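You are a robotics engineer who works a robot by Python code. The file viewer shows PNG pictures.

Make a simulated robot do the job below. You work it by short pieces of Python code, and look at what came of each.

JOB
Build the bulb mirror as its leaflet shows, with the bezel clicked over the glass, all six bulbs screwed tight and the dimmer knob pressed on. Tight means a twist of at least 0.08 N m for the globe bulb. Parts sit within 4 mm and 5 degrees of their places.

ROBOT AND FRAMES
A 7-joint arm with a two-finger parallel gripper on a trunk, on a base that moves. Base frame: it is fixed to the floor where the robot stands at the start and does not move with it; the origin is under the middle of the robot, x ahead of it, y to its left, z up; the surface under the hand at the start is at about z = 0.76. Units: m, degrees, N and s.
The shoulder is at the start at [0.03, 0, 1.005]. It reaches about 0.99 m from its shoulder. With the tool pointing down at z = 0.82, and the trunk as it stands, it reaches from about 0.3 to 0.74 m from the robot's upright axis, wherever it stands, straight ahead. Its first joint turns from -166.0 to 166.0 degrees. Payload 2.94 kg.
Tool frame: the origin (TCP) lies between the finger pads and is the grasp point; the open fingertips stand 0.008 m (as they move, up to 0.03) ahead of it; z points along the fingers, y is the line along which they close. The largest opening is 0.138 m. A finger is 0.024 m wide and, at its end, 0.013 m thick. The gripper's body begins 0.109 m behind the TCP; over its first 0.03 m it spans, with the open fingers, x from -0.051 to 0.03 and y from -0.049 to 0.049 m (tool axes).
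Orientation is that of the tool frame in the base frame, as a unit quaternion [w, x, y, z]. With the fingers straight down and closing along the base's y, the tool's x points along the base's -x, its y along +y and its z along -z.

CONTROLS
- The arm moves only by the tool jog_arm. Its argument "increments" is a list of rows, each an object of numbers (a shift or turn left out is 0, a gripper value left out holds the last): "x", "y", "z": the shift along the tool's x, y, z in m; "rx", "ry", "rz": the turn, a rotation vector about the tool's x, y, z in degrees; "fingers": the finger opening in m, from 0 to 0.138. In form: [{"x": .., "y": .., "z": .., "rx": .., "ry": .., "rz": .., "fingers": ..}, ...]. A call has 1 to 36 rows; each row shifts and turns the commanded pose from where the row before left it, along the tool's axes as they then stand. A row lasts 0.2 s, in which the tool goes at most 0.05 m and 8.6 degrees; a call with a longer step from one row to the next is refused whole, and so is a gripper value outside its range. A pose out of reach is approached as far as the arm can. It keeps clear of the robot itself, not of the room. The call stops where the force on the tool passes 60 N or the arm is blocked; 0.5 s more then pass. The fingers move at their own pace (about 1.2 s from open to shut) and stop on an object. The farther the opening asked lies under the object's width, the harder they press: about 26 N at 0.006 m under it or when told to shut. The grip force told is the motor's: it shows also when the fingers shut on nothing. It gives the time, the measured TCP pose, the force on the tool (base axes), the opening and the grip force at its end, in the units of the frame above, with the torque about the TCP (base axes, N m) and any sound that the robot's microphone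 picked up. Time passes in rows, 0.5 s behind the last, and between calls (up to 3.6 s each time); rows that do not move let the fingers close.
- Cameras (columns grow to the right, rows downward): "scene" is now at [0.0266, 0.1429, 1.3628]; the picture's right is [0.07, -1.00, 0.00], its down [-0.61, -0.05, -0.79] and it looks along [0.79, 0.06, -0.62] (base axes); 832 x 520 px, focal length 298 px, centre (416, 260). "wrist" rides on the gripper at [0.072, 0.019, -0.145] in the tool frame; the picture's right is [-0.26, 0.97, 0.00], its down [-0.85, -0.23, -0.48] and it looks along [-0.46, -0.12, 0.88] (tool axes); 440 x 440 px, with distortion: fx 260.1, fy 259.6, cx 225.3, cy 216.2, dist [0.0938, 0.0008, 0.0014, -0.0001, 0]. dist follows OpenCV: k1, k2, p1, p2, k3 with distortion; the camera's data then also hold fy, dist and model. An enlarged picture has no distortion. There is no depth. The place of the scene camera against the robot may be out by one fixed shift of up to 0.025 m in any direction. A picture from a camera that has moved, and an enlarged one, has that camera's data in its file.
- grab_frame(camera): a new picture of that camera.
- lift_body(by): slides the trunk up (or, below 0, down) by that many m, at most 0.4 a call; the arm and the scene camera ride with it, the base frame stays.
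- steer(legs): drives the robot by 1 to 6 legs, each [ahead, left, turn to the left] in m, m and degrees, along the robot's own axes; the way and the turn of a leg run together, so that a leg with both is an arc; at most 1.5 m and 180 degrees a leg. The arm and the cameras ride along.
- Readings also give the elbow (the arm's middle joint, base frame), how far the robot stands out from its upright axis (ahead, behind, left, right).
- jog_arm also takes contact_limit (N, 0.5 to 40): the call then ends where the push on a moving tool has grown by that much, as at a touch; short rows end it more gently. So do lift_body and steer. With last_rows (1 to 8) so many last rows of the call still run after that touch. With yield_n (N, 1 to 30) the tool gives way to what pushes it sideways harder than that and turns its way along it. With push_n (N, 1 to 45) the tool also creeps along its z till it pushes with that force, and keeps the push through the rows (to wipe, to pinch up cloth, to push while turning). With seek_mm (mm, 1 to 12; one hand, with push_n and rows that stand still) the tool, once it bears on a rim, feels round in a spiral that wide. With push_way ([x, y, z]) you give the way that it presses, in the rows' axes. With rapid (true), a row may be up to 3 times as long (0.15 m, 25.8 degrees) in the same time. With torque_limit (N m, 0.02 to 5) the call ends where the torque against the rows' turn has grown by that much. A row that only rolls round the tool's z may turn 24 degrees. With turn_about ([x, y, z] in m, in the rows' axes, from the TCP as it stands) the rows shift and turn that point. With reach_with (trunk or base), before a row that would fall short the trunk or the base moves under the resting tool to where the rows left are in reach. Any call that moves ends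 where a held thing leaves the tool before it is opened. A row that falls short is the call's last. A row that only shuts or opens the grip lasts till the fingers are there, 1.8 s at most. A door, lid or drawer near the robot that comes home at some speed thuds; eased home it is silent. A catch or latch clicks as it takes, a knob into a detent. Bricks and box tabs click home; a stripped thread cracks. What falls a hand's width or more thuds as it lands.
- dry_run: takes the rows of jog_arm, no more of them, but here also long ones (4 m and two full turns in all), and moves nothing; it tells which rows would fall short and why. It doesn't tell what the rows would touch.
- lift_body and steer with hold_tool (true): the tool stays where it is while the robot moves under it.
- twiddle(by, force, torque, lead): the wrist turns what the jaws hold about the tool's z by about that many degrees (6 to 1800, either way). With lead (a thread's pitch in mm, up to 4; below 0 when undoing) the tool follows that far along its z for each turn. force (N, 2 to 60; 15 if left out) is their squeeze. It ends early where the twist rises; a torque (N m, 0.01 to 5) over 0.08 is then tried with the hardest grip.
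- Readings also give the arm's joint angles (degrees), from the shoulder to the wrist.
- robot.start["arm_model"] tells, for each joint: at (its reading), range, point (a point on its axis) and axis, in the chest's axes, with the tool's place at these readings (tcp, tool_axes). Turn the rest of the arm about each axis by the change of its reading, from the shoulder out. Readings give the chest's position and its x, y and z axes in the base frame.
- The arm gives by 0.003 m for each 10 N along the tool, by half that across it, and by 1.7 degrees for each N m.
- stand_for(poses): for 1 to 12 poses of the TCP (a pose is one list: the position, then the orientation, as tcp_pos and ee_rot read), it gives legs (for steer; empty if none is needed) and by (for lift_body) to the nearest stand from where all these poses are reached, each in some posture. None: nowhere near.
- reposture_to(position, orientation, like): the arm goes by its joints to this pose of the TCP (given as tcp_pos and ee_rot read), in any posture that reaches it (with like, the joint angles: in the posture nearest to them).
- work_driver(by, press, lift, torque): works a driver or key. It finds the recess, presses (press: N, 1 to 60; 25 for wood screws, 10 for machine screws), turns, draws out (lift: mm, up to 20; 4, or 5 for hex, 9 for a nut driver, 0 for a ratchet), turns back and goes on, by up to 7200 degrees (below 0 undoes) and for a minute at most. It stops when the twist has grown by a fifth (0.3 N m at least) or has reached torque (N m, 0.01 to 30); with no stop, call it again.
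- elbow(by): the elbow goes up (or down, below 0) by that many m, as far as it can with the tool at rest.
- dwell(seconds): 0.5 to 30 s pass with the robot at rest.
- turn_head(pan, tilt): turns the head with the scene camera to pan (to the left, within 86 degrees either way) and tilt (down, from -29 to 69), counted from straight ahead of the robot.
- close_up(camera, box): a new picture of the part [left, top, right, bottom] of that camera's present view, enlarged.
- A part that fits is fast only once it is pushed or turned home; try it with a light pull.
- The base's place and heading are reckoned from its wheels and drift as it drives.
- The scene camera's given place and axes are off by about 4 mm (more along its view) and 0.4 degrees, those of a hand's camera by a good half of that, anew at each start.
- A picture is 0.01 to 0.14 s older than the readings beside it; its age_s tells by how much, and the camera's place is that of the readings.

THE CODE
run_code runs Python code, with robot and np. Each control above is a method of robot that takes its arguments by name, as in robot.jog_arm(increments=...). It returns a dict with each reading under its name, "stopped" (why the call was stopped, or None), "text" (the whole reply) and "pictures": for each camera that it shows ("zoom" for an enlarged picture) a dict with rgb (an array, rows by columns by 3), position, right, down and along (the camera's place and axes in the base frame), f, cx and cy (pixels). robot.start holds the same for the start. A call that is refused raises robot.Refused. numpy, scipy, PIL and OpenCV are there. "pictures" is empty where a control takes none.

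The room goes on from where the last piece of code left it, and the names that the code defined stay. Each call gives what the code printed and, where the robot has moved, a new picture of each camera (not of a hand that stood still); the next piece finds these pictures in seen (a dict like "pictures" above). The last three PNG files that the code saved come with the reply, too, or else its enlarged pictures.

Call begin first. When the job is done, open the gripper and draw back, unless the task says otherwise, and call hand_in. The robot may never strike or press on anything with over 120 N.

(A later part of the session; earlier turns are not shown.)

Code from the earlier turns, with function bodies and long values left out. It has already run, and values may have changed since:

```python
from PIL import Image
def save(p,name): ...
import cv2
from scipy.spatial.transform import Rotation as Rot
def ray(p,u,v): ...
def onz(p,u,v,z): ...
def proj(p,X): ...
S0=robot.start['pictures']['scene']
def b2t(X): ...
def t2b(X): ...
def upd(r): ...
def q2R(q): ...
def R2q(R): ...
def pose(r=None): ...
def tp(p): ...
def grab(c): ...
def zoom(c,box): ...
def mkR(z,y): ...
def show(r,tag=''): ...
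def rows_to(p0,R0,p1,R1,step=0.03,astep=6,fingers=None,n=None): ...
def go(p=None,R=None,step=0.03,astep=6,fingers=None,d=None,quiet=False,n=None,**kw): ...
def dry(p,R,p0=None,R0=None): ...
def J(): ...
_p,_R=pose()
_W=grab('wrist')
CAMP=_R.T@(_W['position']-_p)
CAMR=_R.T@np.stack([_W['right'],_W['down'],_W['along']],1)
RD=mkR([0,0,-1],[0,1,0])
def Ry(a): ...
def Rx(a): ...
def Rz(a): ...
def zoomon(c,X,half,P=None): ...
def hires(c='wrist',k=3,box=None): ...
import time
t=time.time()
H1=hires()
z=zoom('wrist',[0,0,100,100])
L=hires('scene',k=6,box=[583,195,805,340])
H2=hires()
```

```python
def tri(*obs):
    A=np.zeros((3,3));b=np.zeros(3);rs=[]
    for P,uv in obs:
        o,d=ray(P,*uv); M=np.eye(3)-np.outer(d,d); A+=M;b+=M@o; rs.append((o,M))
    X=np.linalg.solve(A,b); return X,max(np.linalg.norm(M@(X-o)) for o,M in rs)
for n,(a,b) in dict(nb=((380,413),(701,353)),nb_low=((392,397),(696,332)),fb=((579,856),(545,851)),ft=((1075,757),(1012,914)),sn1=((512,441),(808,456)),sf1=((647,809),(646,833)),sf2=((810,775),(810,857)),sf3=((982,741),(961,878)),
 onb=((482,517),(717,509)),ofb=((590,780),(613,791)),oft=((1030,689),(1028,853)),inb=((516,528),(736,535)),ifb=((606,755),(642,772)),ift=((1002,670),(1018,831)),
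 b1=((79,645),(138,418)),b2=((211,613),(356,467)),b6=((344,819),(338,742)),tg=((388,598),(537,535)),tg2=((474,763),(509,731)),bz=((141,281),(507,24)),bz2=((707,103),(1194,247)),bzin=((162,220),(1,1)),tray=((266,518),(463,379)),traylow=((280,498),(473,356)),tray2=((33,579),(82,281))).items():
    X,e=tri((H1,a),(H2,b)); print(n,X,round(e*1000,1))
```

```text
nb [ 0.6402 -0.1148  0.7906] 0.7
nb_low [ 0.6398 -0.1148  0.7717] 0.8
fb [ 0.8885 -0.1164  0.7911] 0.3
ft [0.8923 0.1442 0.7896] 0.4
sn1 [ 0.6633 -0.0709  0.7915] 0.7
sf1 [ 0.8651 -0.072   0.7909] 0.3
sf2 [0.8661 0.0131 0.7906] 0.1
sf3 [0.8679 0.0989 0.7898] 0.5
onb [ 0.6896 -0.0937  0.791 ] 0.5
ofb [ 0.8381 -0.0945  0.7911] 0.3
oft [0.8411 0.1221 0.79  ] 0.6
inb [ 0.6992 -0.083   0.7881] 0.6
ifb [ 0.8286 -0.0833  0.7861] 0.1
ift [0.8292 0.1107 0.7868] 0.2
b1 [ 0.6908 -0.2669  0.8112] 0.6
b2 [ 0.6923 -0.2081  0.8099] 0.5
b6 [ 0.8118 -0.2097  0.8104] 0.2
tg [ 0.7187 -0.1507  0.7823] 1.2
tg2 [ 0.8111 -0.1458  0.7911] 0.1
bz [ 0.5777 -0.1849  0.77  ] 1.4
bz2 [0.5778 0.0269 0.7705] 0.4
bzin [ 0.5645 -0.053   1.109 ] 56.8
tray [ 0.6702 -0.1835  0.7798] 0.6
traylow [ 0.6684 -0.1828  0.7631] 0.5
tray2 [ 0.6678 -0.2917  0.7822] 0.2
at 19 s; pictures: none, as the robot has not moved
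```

```python
go([0.58,-0.10,0.92],Ry(-20)@RD)
J()
for p,a in (([0.52,-0.10,0.82],-60),([0.50,-0.10,0.81],-70),([0.52,-0.05,0.82],-65)):
    print(p,a,dry(p,Ry(a)@RD))
```

```text
p [ 0.58   -0.1009  0.9187] z [ 0.341  0.    -0.94 ] y [0.001 1.    0.001] F [-0.3 -0.5  0.6] T [-0.    0.03 -0.02] w 0.1379 g 0.1 stop None ["joints allow a turn about the tool's z of: [200.0, -230.0]"]
joints [-10.1, 19.9, 5.0, 102.1, -10.5, 39.2, 21.7] robot [0.1327, -0.1736, 37.9] trunk [-0.225, 0.229] elbow [ 0.1848 -0.1884  1.331 ]
[0.52, -0.1, 0.82] -60 every row is in reach
[0.5, -0.1, 0.81] -70 would fall short: row 11, 12 (row 11: joint 4 at its end (1 is at the shoulder); short by 0.006 m and 2.0 degrees; the last pose is in reach with the trunk moved by 0.05 m; with reach_with the robot looks for a place from which the rows are in reach)
[0.52, -0.05, 0.82] -65 every row is in reach
at 21 s; pictures: scene, wrist
```

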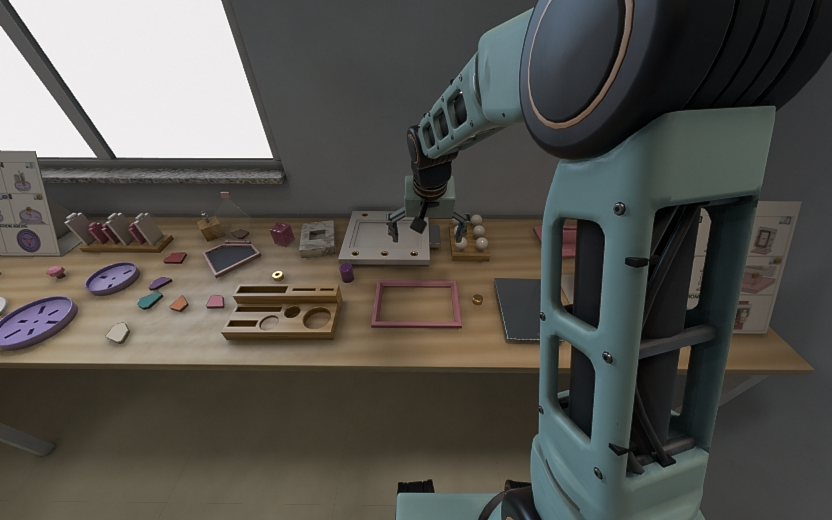

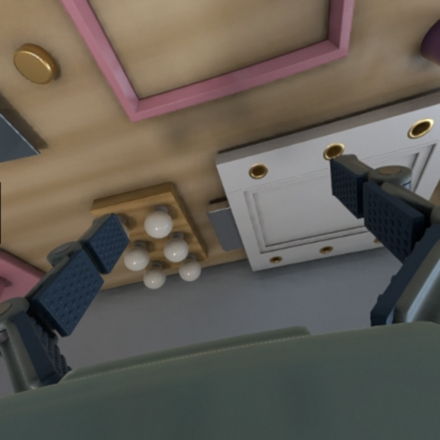

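```python
H3=hires(); 
go([0.52,-0.10,0.87],Ry(-60)@RD)
go([0.51,-0.12,0.805],Ry(-60)@RD)
H4=hires(k=4,box=[0,60,440,260]); 
def rot180(P,name,box=None):
    im=P['rgb'][::-1,::-1]
    Image.fromarray(im).save(name)
rot180(H4,'a.png'); print(H4['position'])
```

```text
p [ 0.5185 -0.1005  0.8716] z [ 0.864  0.002 -0.504] y [-0.001  1.     0.003] F [-0.3 -0.4 -1. ] T [-0.01 -0.03  0.  ] w 0.1379 g 0.1 stop None ["joints allow a turn about the tool's z of: [180.0, -310.0]"]
 p [ 0.5107 -0.1199  0.8031] z [ 0.869 -0.002 -0.495] y [ 0.002  1.    -0.001] F [ 0.5 -0.1  0.2] T [-0.    0.01  0.02] w 0.1379 g 0.0 stop None ["joints allow a turn about the tool's z of: [280.0, -300.0]"]
[ 0.3497 -0.1008  0.8129]
at 24 s; pictures: scene, wrist, a.png
```

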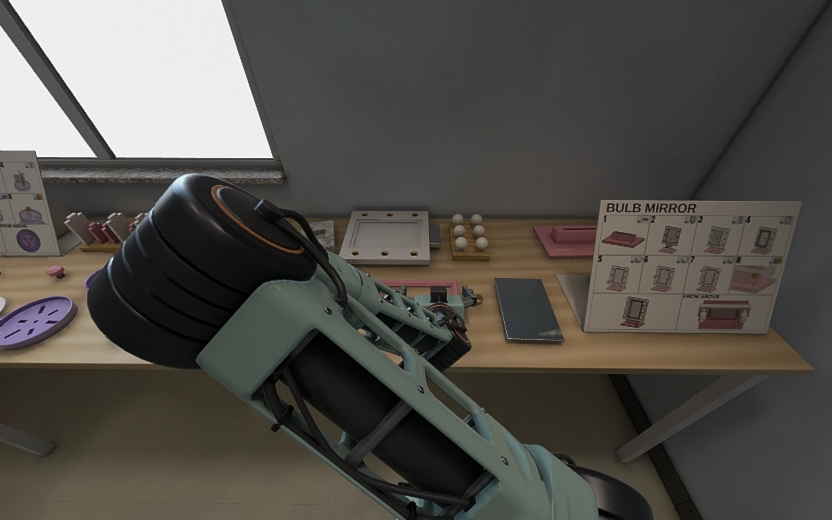

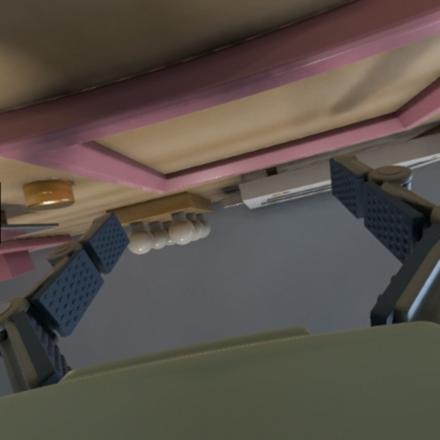

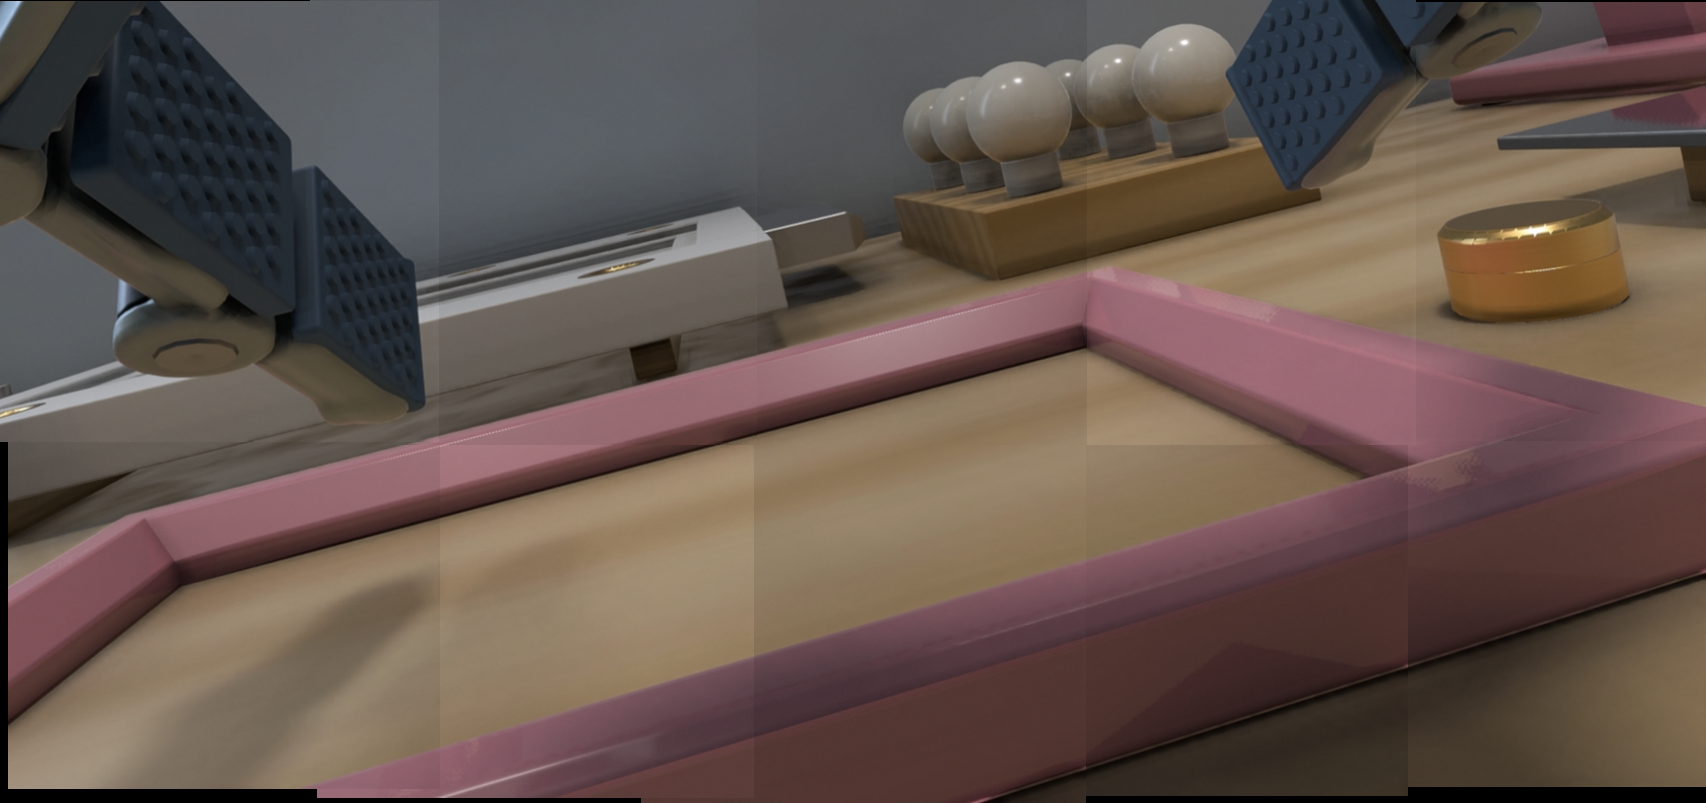

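```python
def virt(P,target,f=None,size=(1000,600),up=(0,0,1),half=None):
    a=np.array(target,float)-P['position']; dist=np.linalg.norm(a); a/=dist
    r_=np.cross(a,np.array(up,float)); r_/=np.linalg.norm(r_); d=np.cross(a,r_)
    if half: f=size[0]/2/(half/dist)
    f=f or P['f']
    Q=dict(position=P['position'],right=r_,down=d,along=a,f=f,cx=size[0]/2,cy=size[1]/2)
    K1=np.array([[P['f'],0,P['cx']],[0,P['f'],P['cy']],[0,0,1]]);K2=np.array([[f,0,Q['cx']],[0,f,Q['cy']],[0,0,1]])
    R1=np.stack([P['right'],P['down'],P['along']]);R2=np.stack([r_,d,a])
    Hm=K2@R2@np.linalg.inv(R1)@np.linalg.inv(K1)
    Q['rgb']=cv2.warpPerspective(np.asarray(P['rgb']).astype(np.uint8),Hm,size,flags=cv2.INTER_CUBIC)
    return Q
go([0.51,-0.02,0.805],Ry(-60)@RD)
H5=hires(k=4,box=[0,100,440,260]); V5=virt(H5,[0.66,0.0,0.78],half=0.22,size=(1200,400)); save(V5,'a.png')
go([0.51,-0.02,0.84],Ry(-60)@RD)
go([0.50,-0.28,0.84],Rz(-15)@Ry(-60)@RD)
go([0.50,-0.28,0.81],Rz(-15)@Ry(-60)@RD)
H6=hires(k=4,box=[0,40,440,300]); V6=virt(H6,[0.52,-0.36,0.77],half=0.2,size=(1200,700)); save(V6,'b.png'); J()
```

```text
p [ 0.5122 -0.0183  0.8065] z [ 0.866 -0.004 -0.5  ] y [ 0.002  1.    -0.004] F [ 0.3 -0.2  0.8] T [ 0.01 -0.01  0.  ] w 0.1379 g 0.1 stop None ["joints allow a turn about the tool's z of: [270.0, -160.0]"]
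 p [ 0.508  -0.0197  0.8394] z [ 0.865 -0.002 -0.501] y [ 0.001  1.    -0.002] F [0.4 0.6 0.4] T [ 0.01 -0.01 -0.01] w 0.1379 g 0.0 stop None ["joints allow a turn about the tool's z of: [180.0, -170.0]"]
 p [ 0.506  -0.1265  0.8414] z [ 0.86  -0.084 -0.504] y [0.101 0.995 0.006] F [-1.  -0.1  0.6] T [-0.01 -0.01 -0.03] w 0.1379 g 0.0 stop None ['out of reach, approached as far as the arm can: row 4 (row 4: joint 4 at its end (1 is at the shoulder); short by 0.011 m and 0.0 degrees)', "joints allow a turn about the tool's z of: [180.0, -310.0]"]
 p [ 0.5087 -0.1335  0.8406] z [ 0.854 -0.103 -0.509] y [ 0.118  0.993 -0.004] F [-0.2  0.3  0.5] T [-0.05 -0.01 -0.02] w 0.1379 g 0.2 stop None ['out of reach, approached as far as the arm can: row 1 (row 1: joint 4 at its end (1 is at the shoulder); short by 0.019 m and 1.0 degrees)', "joints allow a turn about the tool's z of: [180.0, -310.0]"]
joints [-78.2, 42.6, -57.9, 146.5, 11.4, -37.7, 38.6] robot [0.1327, -0.1736, 37.9] trunk [-0.225, 0.229] elbow [0.1134 0.0302 1.2602]
at 28 s; pictures: scene, wrist, a.png, b.png
```

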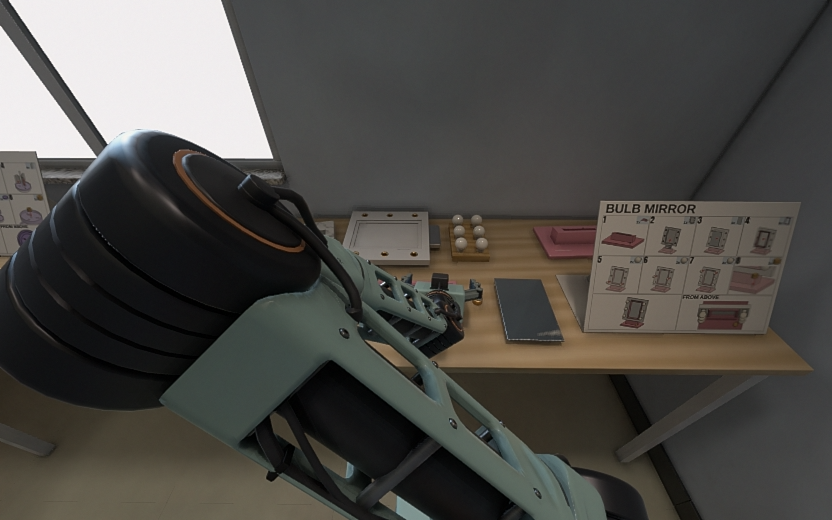

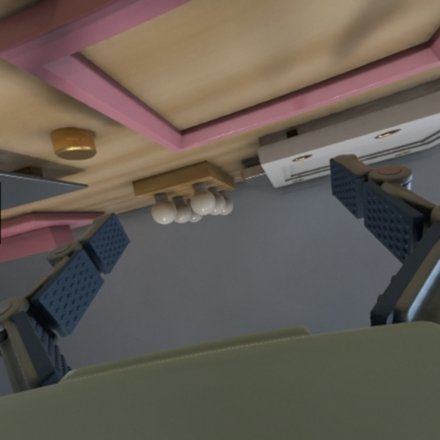

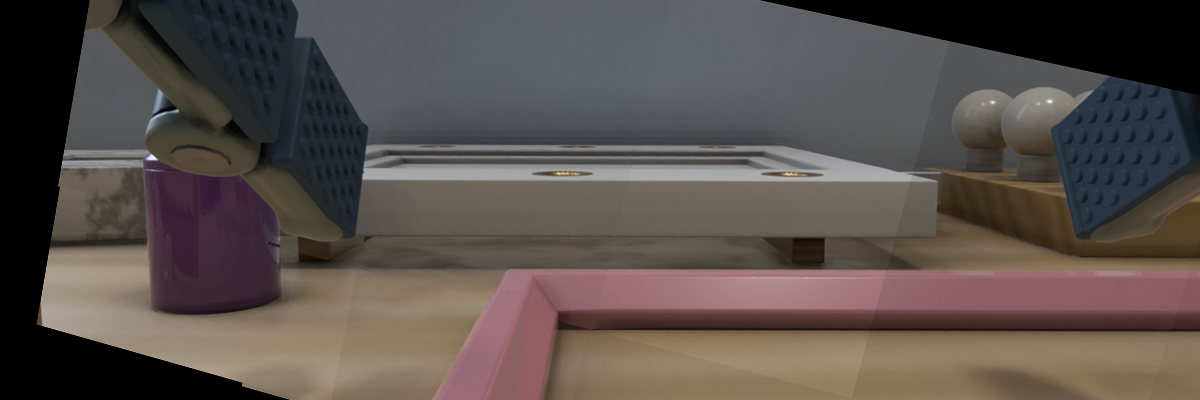

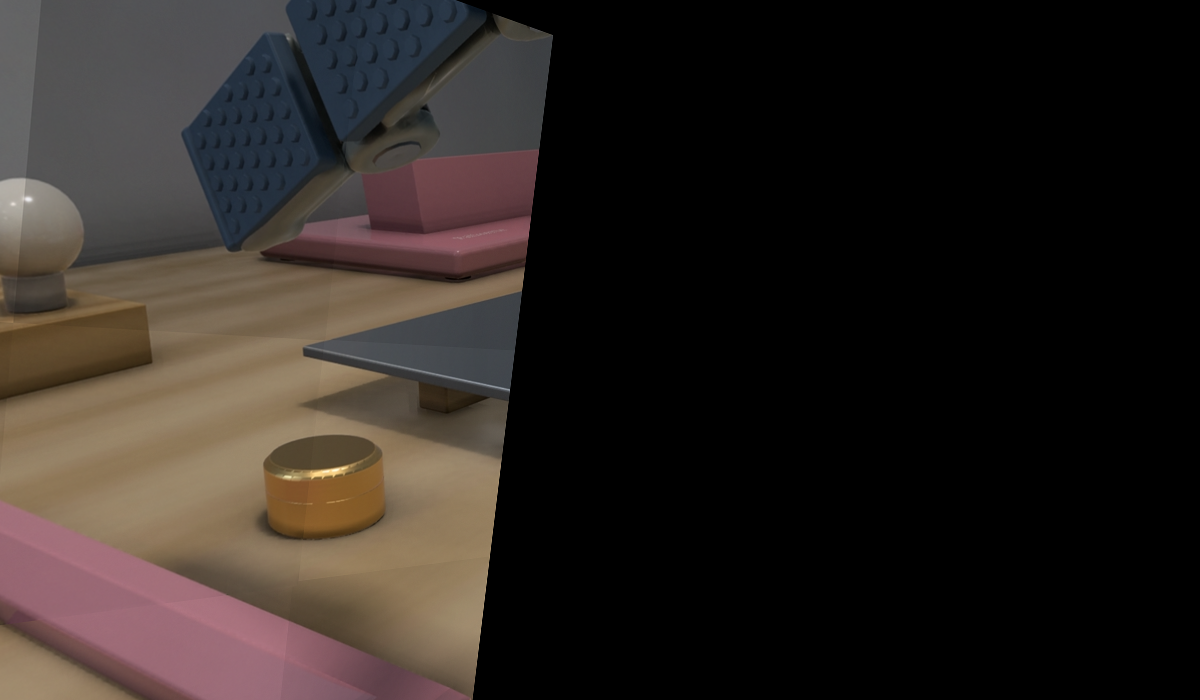

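```python
def bad(r): return bool(r['stopped']) or 'out of reach' in r['text']
go([0.55,-0.15,0.95],Ry(-30)@RD)
go([0.50,-0.27,0.93],RD); J()
H7=hires(); save(H7,'a.png')
go([0.62,-0.33,0.93],Rz(-35)@Ry(-5)@RD); J()
H8=hires(); save(H8,'b.png')
```

```text
p [ 0.5483 -0.1508  0.9473] z [ 0.501  0.002 -0.865] y [0.001 1.    0.003] F [ 0.9 -0.1  0.3] T [ 0.   -0.01  0.03] w 0.1379 g 0.0 stop None ["joints allow a turn about the tool's z of: [220.0, -190.0]"]
 p [ 0.5012 -0.2693  0.9293] z [ 0.001  0.008 -1.   ] y [-0.002  1.     0.008] F [ 0.  -0.3 -0.2] T [-0.02  0.03 -0.01] w 0.1379 g 0.0 stop None ["joints allow a turn about the tool's z of: [230.0, -170.0]"]
joints [-21.3, 21.6, -35.1, 99.3, 14.1, 63.6, -18.3] robot [0.1327, -0.1736, 37.9] trunk [-0.225, 0.229] elbow [ 0.1873 -0.1749  1.3308]
 p [ 0.6205 -0.3317  0.9302] z [ 0.07  -0.054 -0.996] y [ 0.575  0.818 -0.004] F [-0.1  0.4 -0.2] T [-0.03 -0.02  0.02] w 0.1379 g 0.2 stop None ["joints allow a turn about the tool's z of: [180.0, -200.0]"]
joints [-13.0, 40.1, -39.0, 73.3, 23.7, 69.9, 10.1] robot [0.1327, -0.1736, 37.9] trunk [-0.225, 0.229] elbow [ 0.2825 -0.1797  1.2604]
at 33 s; pictures: scene, wrist, a.png, b.png
```

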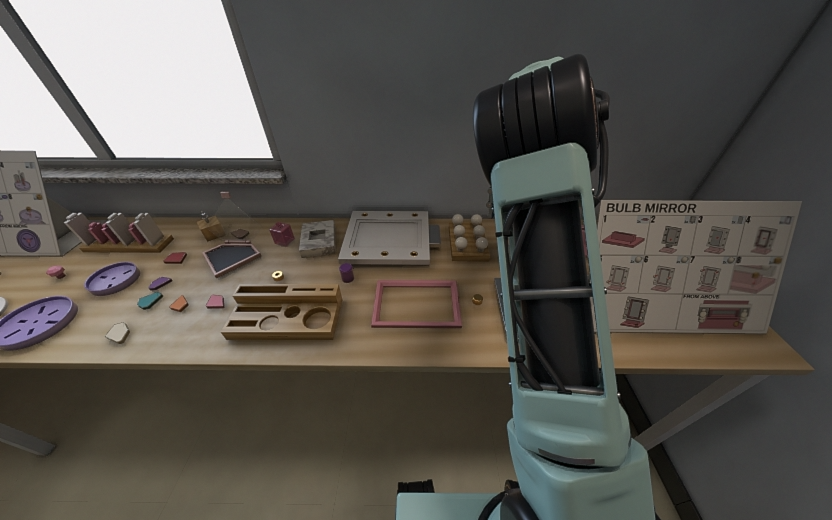

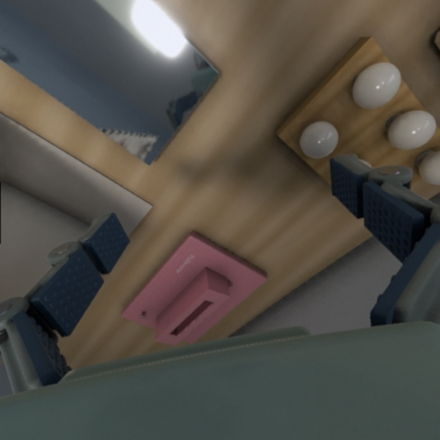

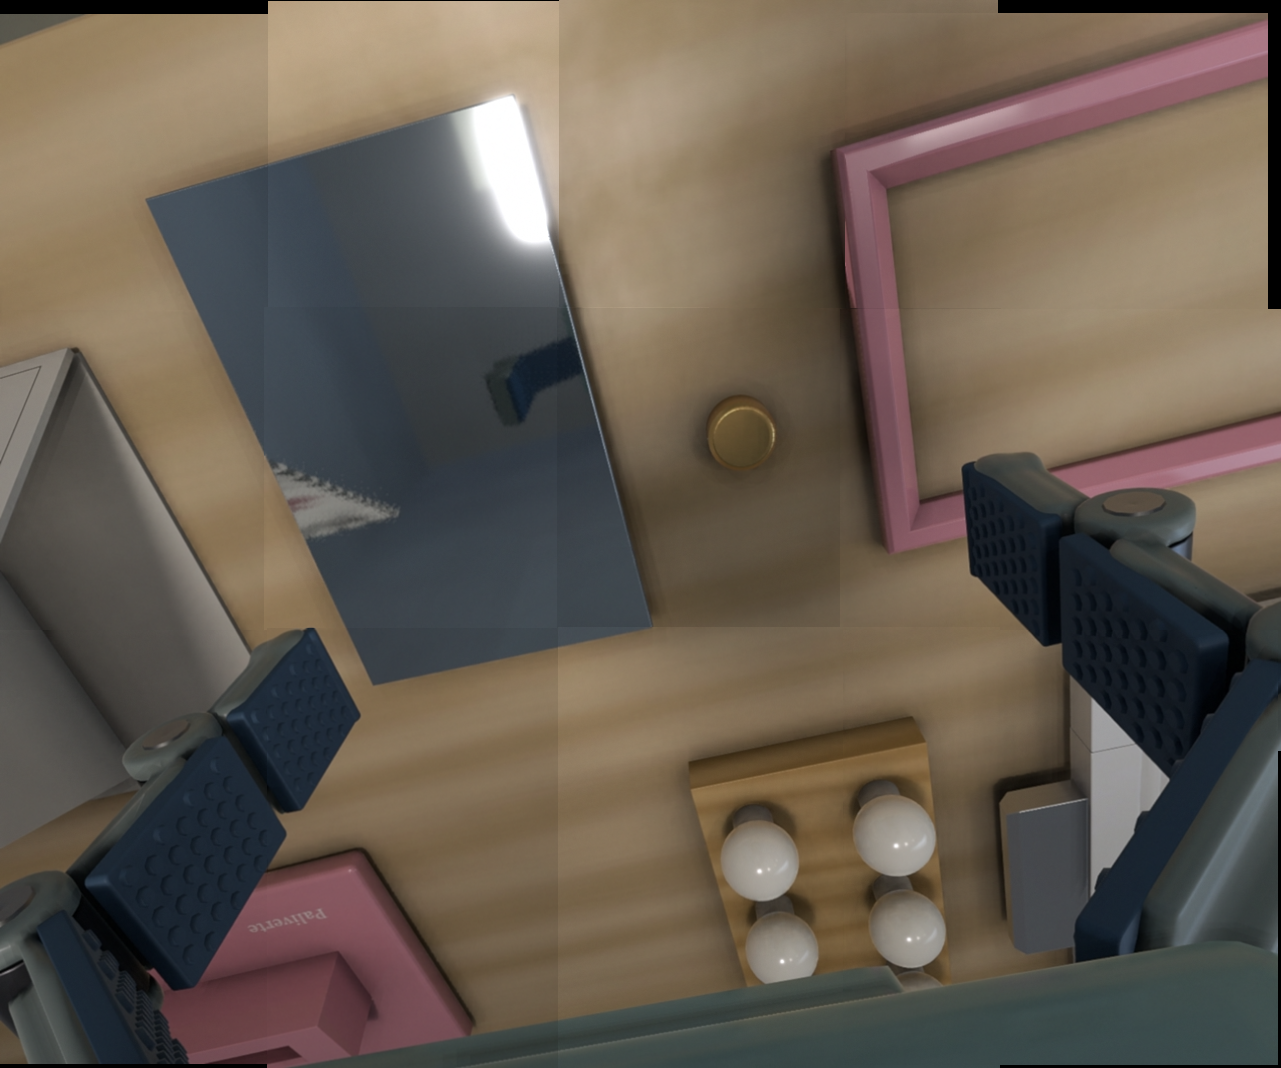

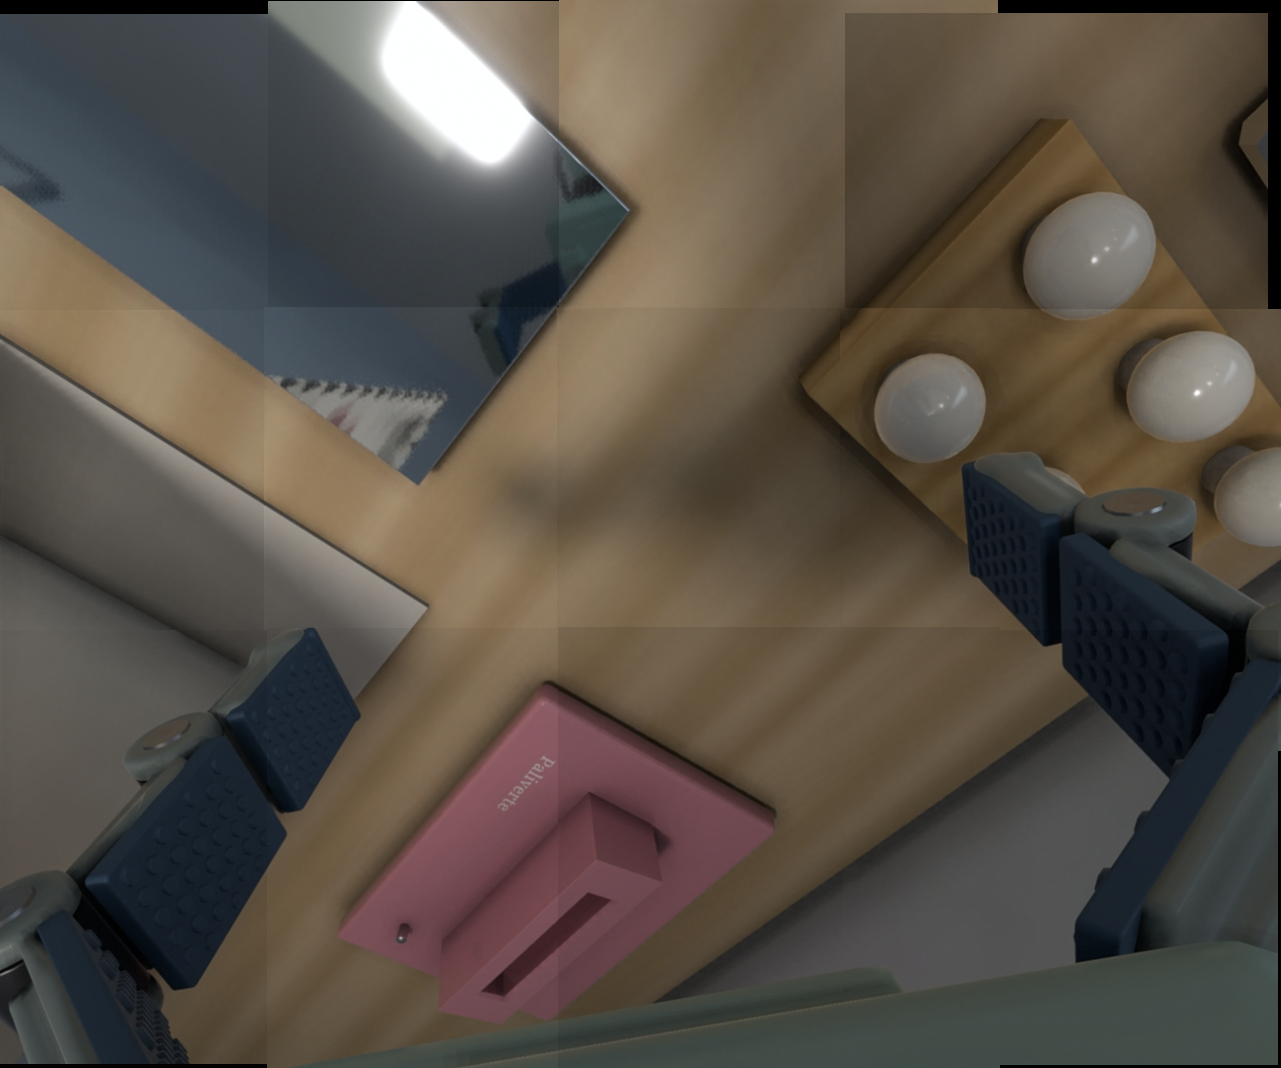

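```python
for n,(a,b) in dict(gl_fl=((652,626),(629,210)),gl_fr=((374,685),(418,485)),base_nl=((352,866),(546,700)),blk_top_nl=((318,1025),(596,860)),blk_bot_nl=((335,953),(590,793)),slot_nl=((290,1045),(590,892)),b1=((760,860),(930,408)),b2=((894,835),(1089,256))).items():
    X,e=tri((H7,a),(H8,b)); print(n,X,round(e*1000,1))
for uv in ((146,199),(514,95),(652,626),(374,685)): print('glass',onz(H7,*uv,0.7735))
print('knob',onz(H7,741,433,0.773))
print('leaf',onz(H7,76,349,0.76),onz(H8,429,606,0.76))
print('table back',onz(H8,1088,700,0.758),onz(H8,655,1001,0.758),onz(H2,0,725,0.758),onz(H2,546,804,0.758),'front',onz(H7,0,47,0.758),onz(H7,88,15,0.758))
print(dry([0.70,-0.40,0.90],Rz(-60)@Ry(-5)@RD))
```

```text
gl_fl [ 0.5804 -0.2875  0.776 ] 0.6
gl_fr [ 0.5766 -0.4133  0.7759] 0.1
base_nl [ 0.6821 -0.4772  0.7634] 0.2
blk_top_nl [ 0.7369 -0.505   0.813 ] 0.8
blk_bot_nl [ 0.7325 -0.5078  0.7707] 0.5
slot_nl [ 0.7509 -0.5286  0.8099] 0.5
b1 [ 0.6938 -0.267   0.8054] 0.9
b2 [ 0.6938 -0.2066  0.807 ] 1.2
glass [ 0.3843 -0.409   0.7735]
glass [ 0.3886 -0.2821  0.7735]
glass [ 0.5816 -0.2884  0.7735]
glass [ 0.5778 -0.4147  0.7735]
knob [ 0.5112 -0.2349  0.773 ]
leaf [ 0.4192 -0.4681  0.76  ] [ 0.6111 -0.4687  0.76  ]
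table back [ 0.8959 -0.3108  0.758 ] [ 0.8905 -0.6434  0.758 ] [ 0.892  -0.3696  0.758 ] [ 0.8931 -0.1169  0.758 ] front [ 0.3318 -0.4389  0.758 ] [ 0.3318 -0.4069  0.758 ]
every row is in reach
at 33 s; pictures: scene, wrist
```

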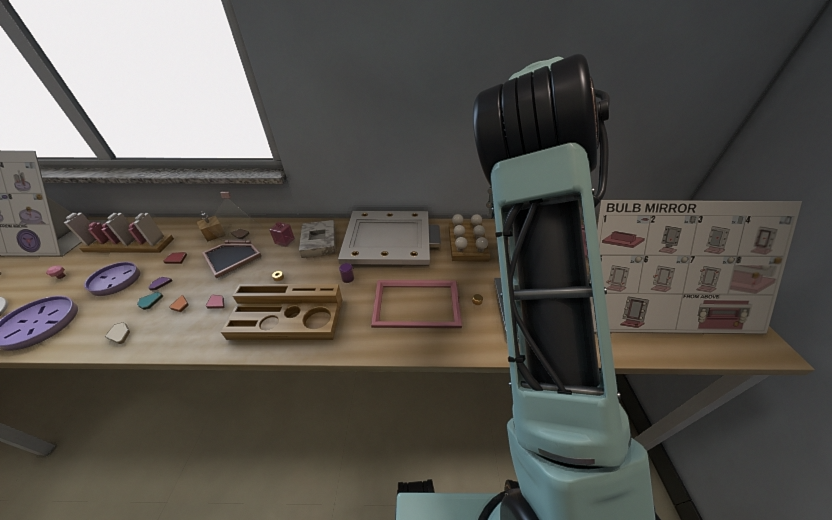

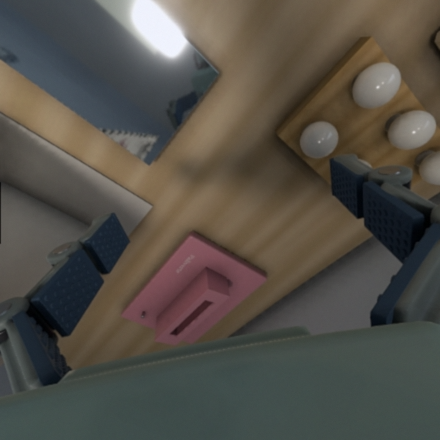

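```python
S0t=tp(S0)
print('leaf top',tri((S0t,(502,192)),(L,(108,33))),tri((S0t,(597,162)),(L,(1314,41))))
go([0.70,-0.40,0.90],Rz(-75)@Ry(-5)@RD); J()
H9=hires(k=4,box=[60,100,380,350]); save(H9,'b.png')
```

```text
leaf top (array([ 0.5651, -0.4609,  1.0378]), np.float64(0.0008870186288712252)) (array([ 0.5583, -0.8644,  1.0375]), np.float64(0.001362275774521947))
 p [ 0.6993 -0.3995  0.9021] z [ 0.025 -0.087 -0.996] y [0.965 0.262 0.001] F [-0.1  0.6 -0.5] T [-0.01  0.03  0.01] w 0.1379 g 0.0 stop None ["joints allow a turn about the tool's z of: [120.0, -230.0]"]
joints [2.4, 63.2, -41.6, 33.7, 32.3, 87.0, 51.2] robot [0.1327, -0.1736, 37.9] trunk [-0.225, 0.229] elbow [ 0.3676 -0.2547  1.1439]
at 35 s; pictures: scene, wrist, b.png
```

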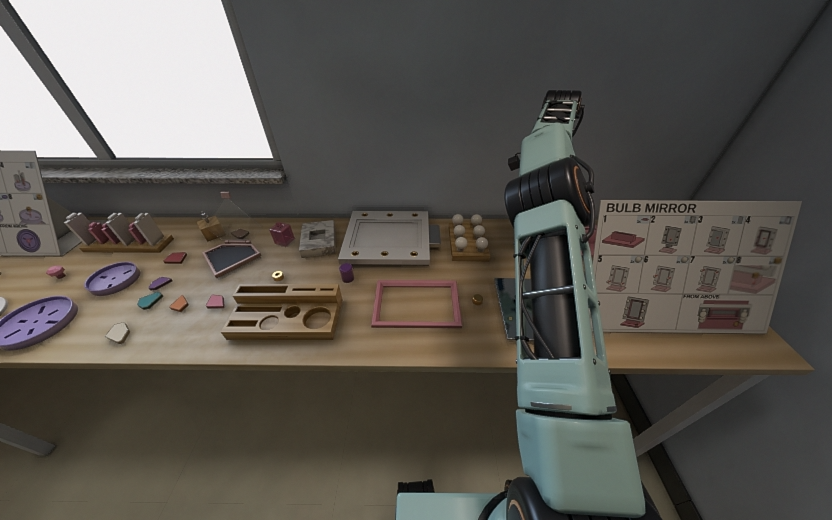

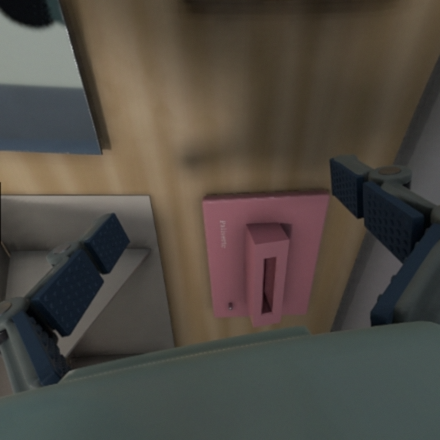

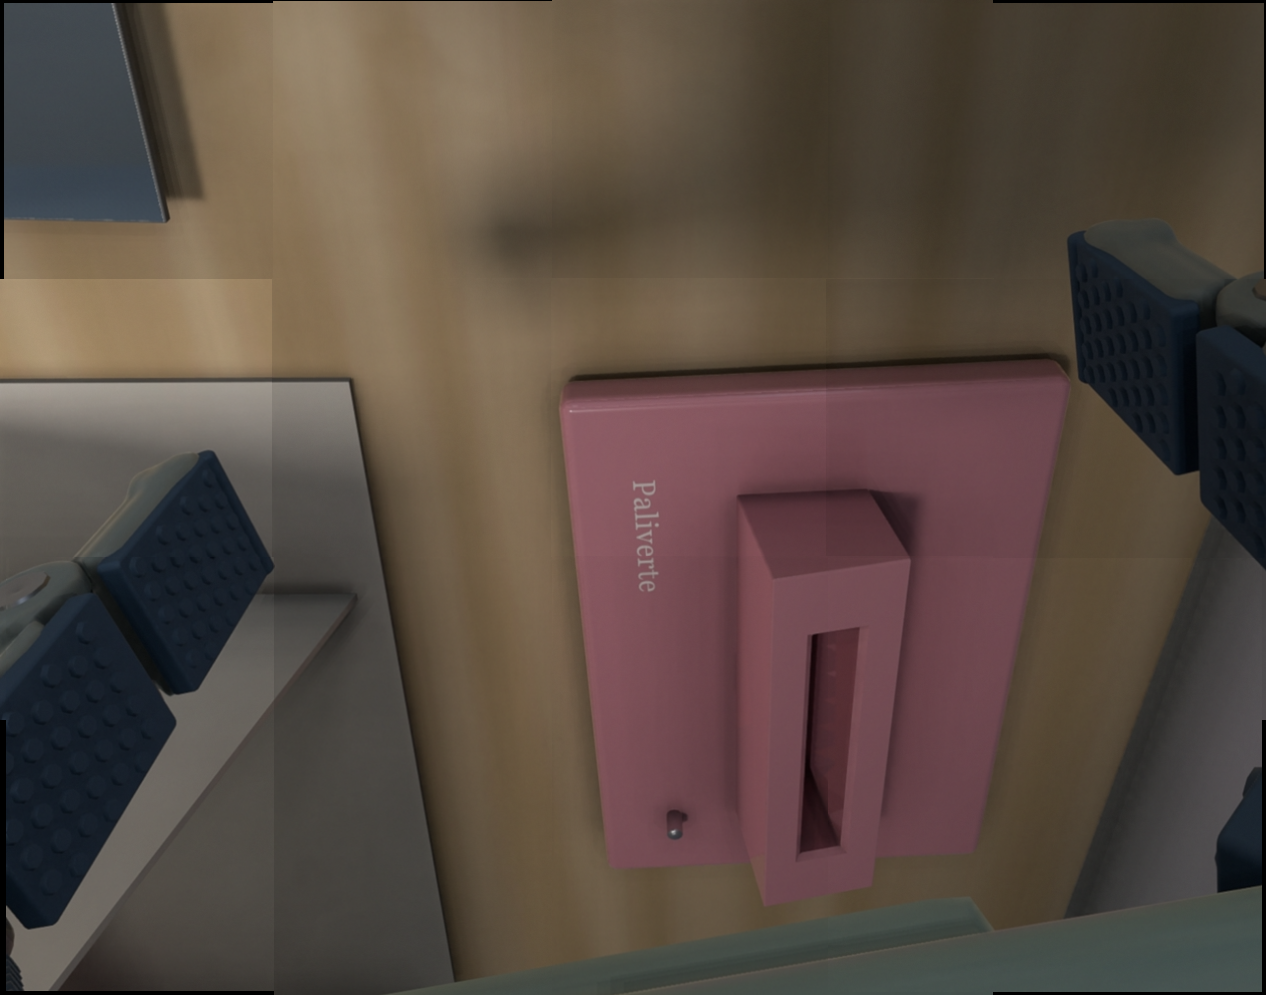

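```python
BP={}
for n,(a,b) in dict(base_nl=((546,700),(571,410)),base_fl=((775,830),(1066,384)),base_nr=((339,935),(610,867)),base_fr=((549,1020),(975,852)),
  top_nl=((596,860),(775,578)),top_fl=((661,881),(909,558)),top_nr=((439,1009),(766,905)),top_fr=((503,1023),(871,886)),bot_nl=((590,793),(738,495)),bot_fl=((654,826),(870,490)),
  slot_nl=((590,892),(807,634)),slot_fl=((612,899),(867,626)),slot_nr=((479,992),(796,860)),slot_fr=((503,997),(846,852)),shaft_top=((401,938),(675,833)),shaft_bot=((404,928),(675,816))).items():
    X,e=tri((H8,a),(H9,b)); print(n,X,round(e*1000,1)); BP[n]=X
d=BP['top_nl']-BP['bot_nl']; print(np.degrees(np.arctan2(d[0],d[2])))
d=BP['top_fl']-BP['top_nl']; print(np.degrees(np.arctan2(d[2],d[0])))
```

```text
base_nl [ 0.6781 -0.4704  0.7739] 0.5
base_fl [ 0.8212 -0.4626  0.7771] 0.2
base_nr [ 0.6844 -0.6837  0.7759] 0.2
base_fr [ 0.833  -0.6825  0.7736] 0.4
top_nl [ 0.7346 -0.5015  0.8165] 0.9
top_fl [ 0.773  -0.4999  0.8103] 0.7
top_nr [ 0.7411 -0.6517  0.8157] 0.2
top_fr [ 0.7784 -0.6455  0.8132] 0.1
bot_nl [ 0.7277 -0.4997  0.7788] 0.8
bot_fl [ 0.768  -0.4982  0.7788] 0.5
slot_nl [ 0.7447 -0.5197  0.8187] 0.4
slot_fl [ 0.765  -0.5285  0.8069] 0.9
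slot_nr [ 0.7498 -0.6256  0.8158] 0.2
slot_fr [ 0.7694 -0.6338  0.8071] 0.2
shaft_top [ 0.71   -0.6537  0.7833] 0.4
shaft_bot [ 0.7103 -0.6537  0.776 ] 0.8
10.369196558844832
-9.261487458574585
at 35 s; pictures: none, as the robot has not moved
```

```python
def fing(w,n=1,quiet=False):
    r=upd(robot.jog_arm(increments=[{'fingers':float(w)}]+[{}]*n))
    if not quiet: show(r)
    return r
RDu=Rz(-90)@RD
go([0.66,-0.37,0.86],RDu)
TIP={}
for w in (0.128,0.10,0.06,0.035,0.016,0.0):
    p,_=pose()
    go([0.68,-0.37,0.815],RDu,quiet=True); fing(w,quiet=True)
    r=go([0.68,-0.37,0.76],RDu,step=0.002,contact_limit=2.5,quiet=True); show(r,str(w))
    TIP[w]=pose()[0][2]
go([0.68,-0.37,0.86],RDu)
```

```text
 p [ 0.6599 -0.3706  0.8601] z [-0.001 -0.003 -1.   ] y [ 1.    -0.003 -0.001] F [ 1.4 -0.5  0.3] T [ 0.02 -0.01 -0.02] w 0.1379 g 0.1 stop None ["joints allow a turn about the tool's z of: [120.0, -250.0]"]
0.128 p [ 0.6811 -0.3687  0.7744] z [ 0.     0.004 -1.   ] y [1.    0.006 0.   ] F [ 0.7 -0.4  0.5] T [-0.01 -0.    0.02] w 0.128 g 0.3 stop stopped in row 23: the force on the tool changed by as much as was asked; the commanded pose now lies on the row's line, as far along as the tool got ["joints allow a turn about the tool's z of: [120.0, -250.0]", "stopped in row 23: the force on the tool changed by as much as was asked; the commanded pose now lies on the row's line, as far along as the tool got"]
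0.1 p [ 0.6795 -0.3688  0.7831] z [ 0.001 -0.006 -1.   ] y [1.    0.005 0.001] F [ 0.1 -0.1  0. ] T [ 0.    0.02 -0.02] w 0.0998 g 0.2 stop stopped in row 17: the force on the tool changed by as much as was asked; the commanded pose now lies on the row's line, as far along as the tool got ["joints allow a turn about the tool's z of: [120.0, -260.0]", "stopped in row 17: the force on the tool changed by as much as was asked; the commanded pose now lies on the row's line, as far along as the tool got"]
0.06 p [ 0.6805 -0.371   0.7883] z [-0.001  0.002 -1.   ] y [ 1.    -0.003 -0.001] F [0.  0.4 1. ] T [-0.01 -0.    0.01] w 0.0601 g 0.4 stop stopped in row 15: the force on the tool changed by as much as was asked; the commanded pose now lies on the row's line, as far along as the tool got ["joints allow a turn about the tool's z of: [120.0, -250.0]", "stopped in row 15: the force on the tool changed by as much as was asked; the commanded pose now lies on the row's line, as far along as the tool got"]
0.035 p [ 0.6816 -0.3686  0.79  ] z [ 0.004 -0.003 -1.   ] y [ 1.    -0.001  0.004] F [0.1 0.  0.7] T [ 0.01  0.   -0.01] w 0.0351 g 0.0 stop stopped in row 15: the force on the tool changed by as much as was asked; the commanded pose now lies on the row's line, as far along as the tool got ["joints allow a turn about the tool's z of: [120.0, -250.0]", "stopped in row 15: the force on the tool changed by as much as was asked; the commanded pose now lies on the row's line, as far along as the tool got"]
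0.016 p [ 0.6791 -0.3702  0.7891] z [-0.003  0.005 -1.   ] y [ 1.     0.001 -0.003] F [0.1 0.4 0.4] T [-0.    0.03  0.02] w 0.0161 g 0.1 stop stopped in row 15: the force on the tool changed by as much as was asked; the commanded pose now lies on the row's line, as far along as the tool got ["joints allow a turn about the tool's z of: [120.0, -260.0]", "stopped in row 15: the force on the tool changed by as much as was asked; the commanded pose now lies on the row's line, as far along as the tool got"]
0.0 p [ 0.6798 -0.3698  0.7852] z [ 0.002 -0.004 -1.   ] y [1.    0.002 0.002] F [ 0.1 -0.6  0.3] T [ 0.   -0.03  0.02] w 0.0 g 21.4 stop stopped in row 18: the force on the tool changed by as much as was asked; the commanded pose now lies on the row's line, as far along as the tool got ["joints allow a turn about the tool's z of: [120.0, -260.0]", "stopped in row 18: the force on the tool changed by as much as was asked; the commanded pose now lies on the row's line, as far along as the tool got"]
 p [ 0.6794 -0.372   0.86  ] z [ 0.003  0.004 -1.   ] y [1.    0.002 0.003] F [-0.4 -0.2  0.8] T [-0.04 -0.02  0.  ] w 0.0 g 20.8 stop None ["joints allow a turn about the tool's z of: [110.0, -250.0]"]
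at 70 s; pictures: scene, wrist
```

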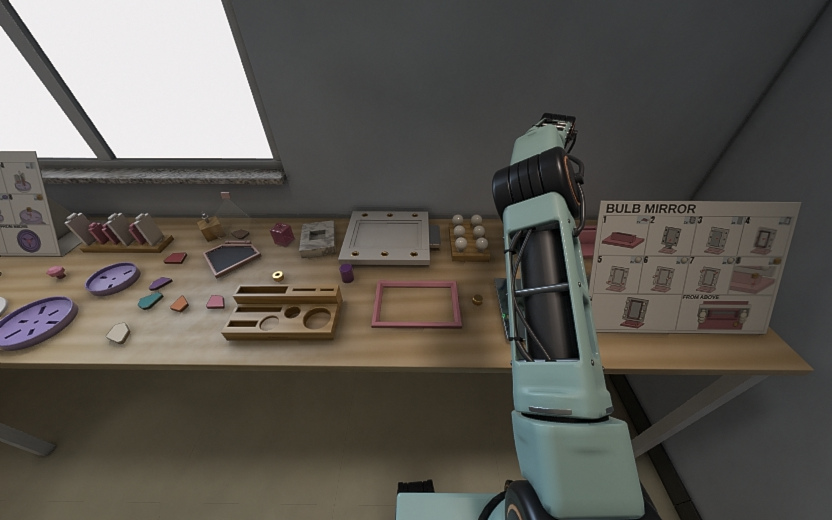

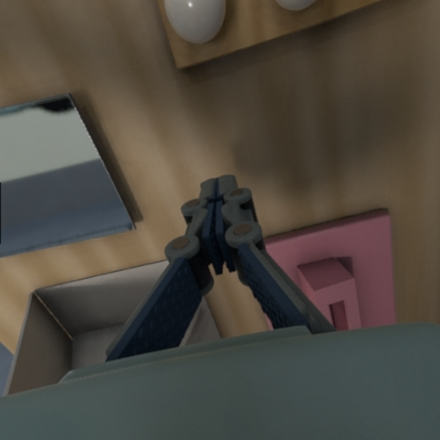

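```python
go([0.60,-0.30,1.0],Rz(-60)@RD,fingers=0.03)
go([0.45,-0.05,1.22],RD); J()
upd(robot.turn_head(pan=0,tilt=10))
ims=[]
GZ={}
for w in (0.128,0.06,0.022):
    fing(w,quiet=True)
    p,R=pose(); Z=zoomon('scene',p+np.array([0,0,0.05]),0.11); GZ[w]=(Z,p,R)
    # ortho onto tool plane x=0
    ys,zs=np.meshgrid(np.arange(-110,110,0.5)/1000,np.arange(-180,40,0.5)/1000)
    X=p+ys.reshape(-1,1)*R[:,1]+zs.reshape(-1,1)*R[:,2]
    uv=proj(Z,X).astype(np.float32)
    im=cv2.remap(np.asarray(Z['rgb']).astype(np.uint8),uv[:,0].reshape(ys.shape),uv[:,1].reshape(ys.shape),cv2.INTER_LINEAR)
    for k in range(0,440,20):
        c=(255,0,0) if k==220 else (255,255,0); im[::4,k]=c; im[k,::4]=(255,0,0) if k==360 else (255,255,0)
    ims.append(im)
Image.fromarray(np.hstack(ims)).save('a.png')
for i in range(6):
    r=upd(robot.jog_arm(increments=[{'y':0.01},{'y':-0.01},{}])); show(r)
```

```text
p [ 0.6024 -0.2985  0.9994] z [-0.003  0.    -1.   ] y [ 0.864  0.504 -0.002] F [-0.  -1.   0.8] T [-0.01  0.02 -0.02] w 0.0299 g 0.1 stop None ["joints allow a turn about the tool's z of: [150.0, -230.0]"]
 p [ 0.4499 -0.0483  1.2202] z [ 0.  0. -1.] y [0.005 1.    0.   ] F [-0.5  0.   0. ] T [-0.01 -0.02  0.05] w 0.0299 g 0.0 stop None ["joints allow a turn about the tool's z of: [170.0, -190.0]"]
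joints [-38.5, 17.0, -25.7, 54.4, 7.8, 110.0, 16.9] robot [0.1327, -0.1736, 37.9] trunk [-0.226, 0.228] elbow [ 0.1478 -0.1494  1.3443]
 p [ 0.4504 -0.0504  1.221 ] z [-0.001  0.003 -1.   ] y [0.005 1.    0.003] F [-0.7 -0.6 -0.1] T [0.   0.04 0.  ] w 0.0221 g 0.0 stop None ["joints allow a turn about the tool's z of: [170.0, -190.0]"]
 p [ 0.4501 -0.0499  1.2207] z [-0.001  0.003 -1.   ] y [0.005 1.    0.003] F [-0.  -0.9 -0.3] T [-0.    0.01 -0.02] w 0.0221 g 0.0 stop None ["joints allow a turn about the tool's z of: [170.0, -190.0]"]
 p [ 0.45   -0.0501  1.2206] z [-0.001  0.003 -1.   ] y [0.005 1.    0.003] F [-0.2  0.6  0.1] T [-0.01  0.01 -0.02] w 0.0221 g 0.0 stop None ["joints allow a turn about the tool's z of: [170.0, -190.0]"]
 p [ 0.45   -0.0504  1.2207] z [-0.001  0.003 -1.   ] y [0.005 1.    0.003] F [-1.   0.4  0.1] T [-0.02  0.    0.03] w 0.0221 g 0.1 stop None ["joints allow a turn about the tool's z of: [170.0, -190.0]"]
 p [ 0.4498 -0.0503  1.2208] z [-0.001  0.003 -1.   ] y [0.005 1.    0.003] F [ 0.9 -1.5  0.6] T [ 0.03  0.02 -0.03] w 0.0221 g 0.0 stop None ["joints allow a turn about the tool's z of: [170.0, -190.0]"]
 p [ 0.4516 -0.0499  1.2218] z [-0.001  0.003 -1.   ] y [0.005 1.    0.003] F [-0.2 -0.6 -0.5] T [-0.03 -0.02 -0.05] w 0.0221 g 0.1 stop None ["joints allow a turn about the tool's z of: [170.0, -190.0]"]
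at 85 s; pictures: scene, wrist, a.png
```

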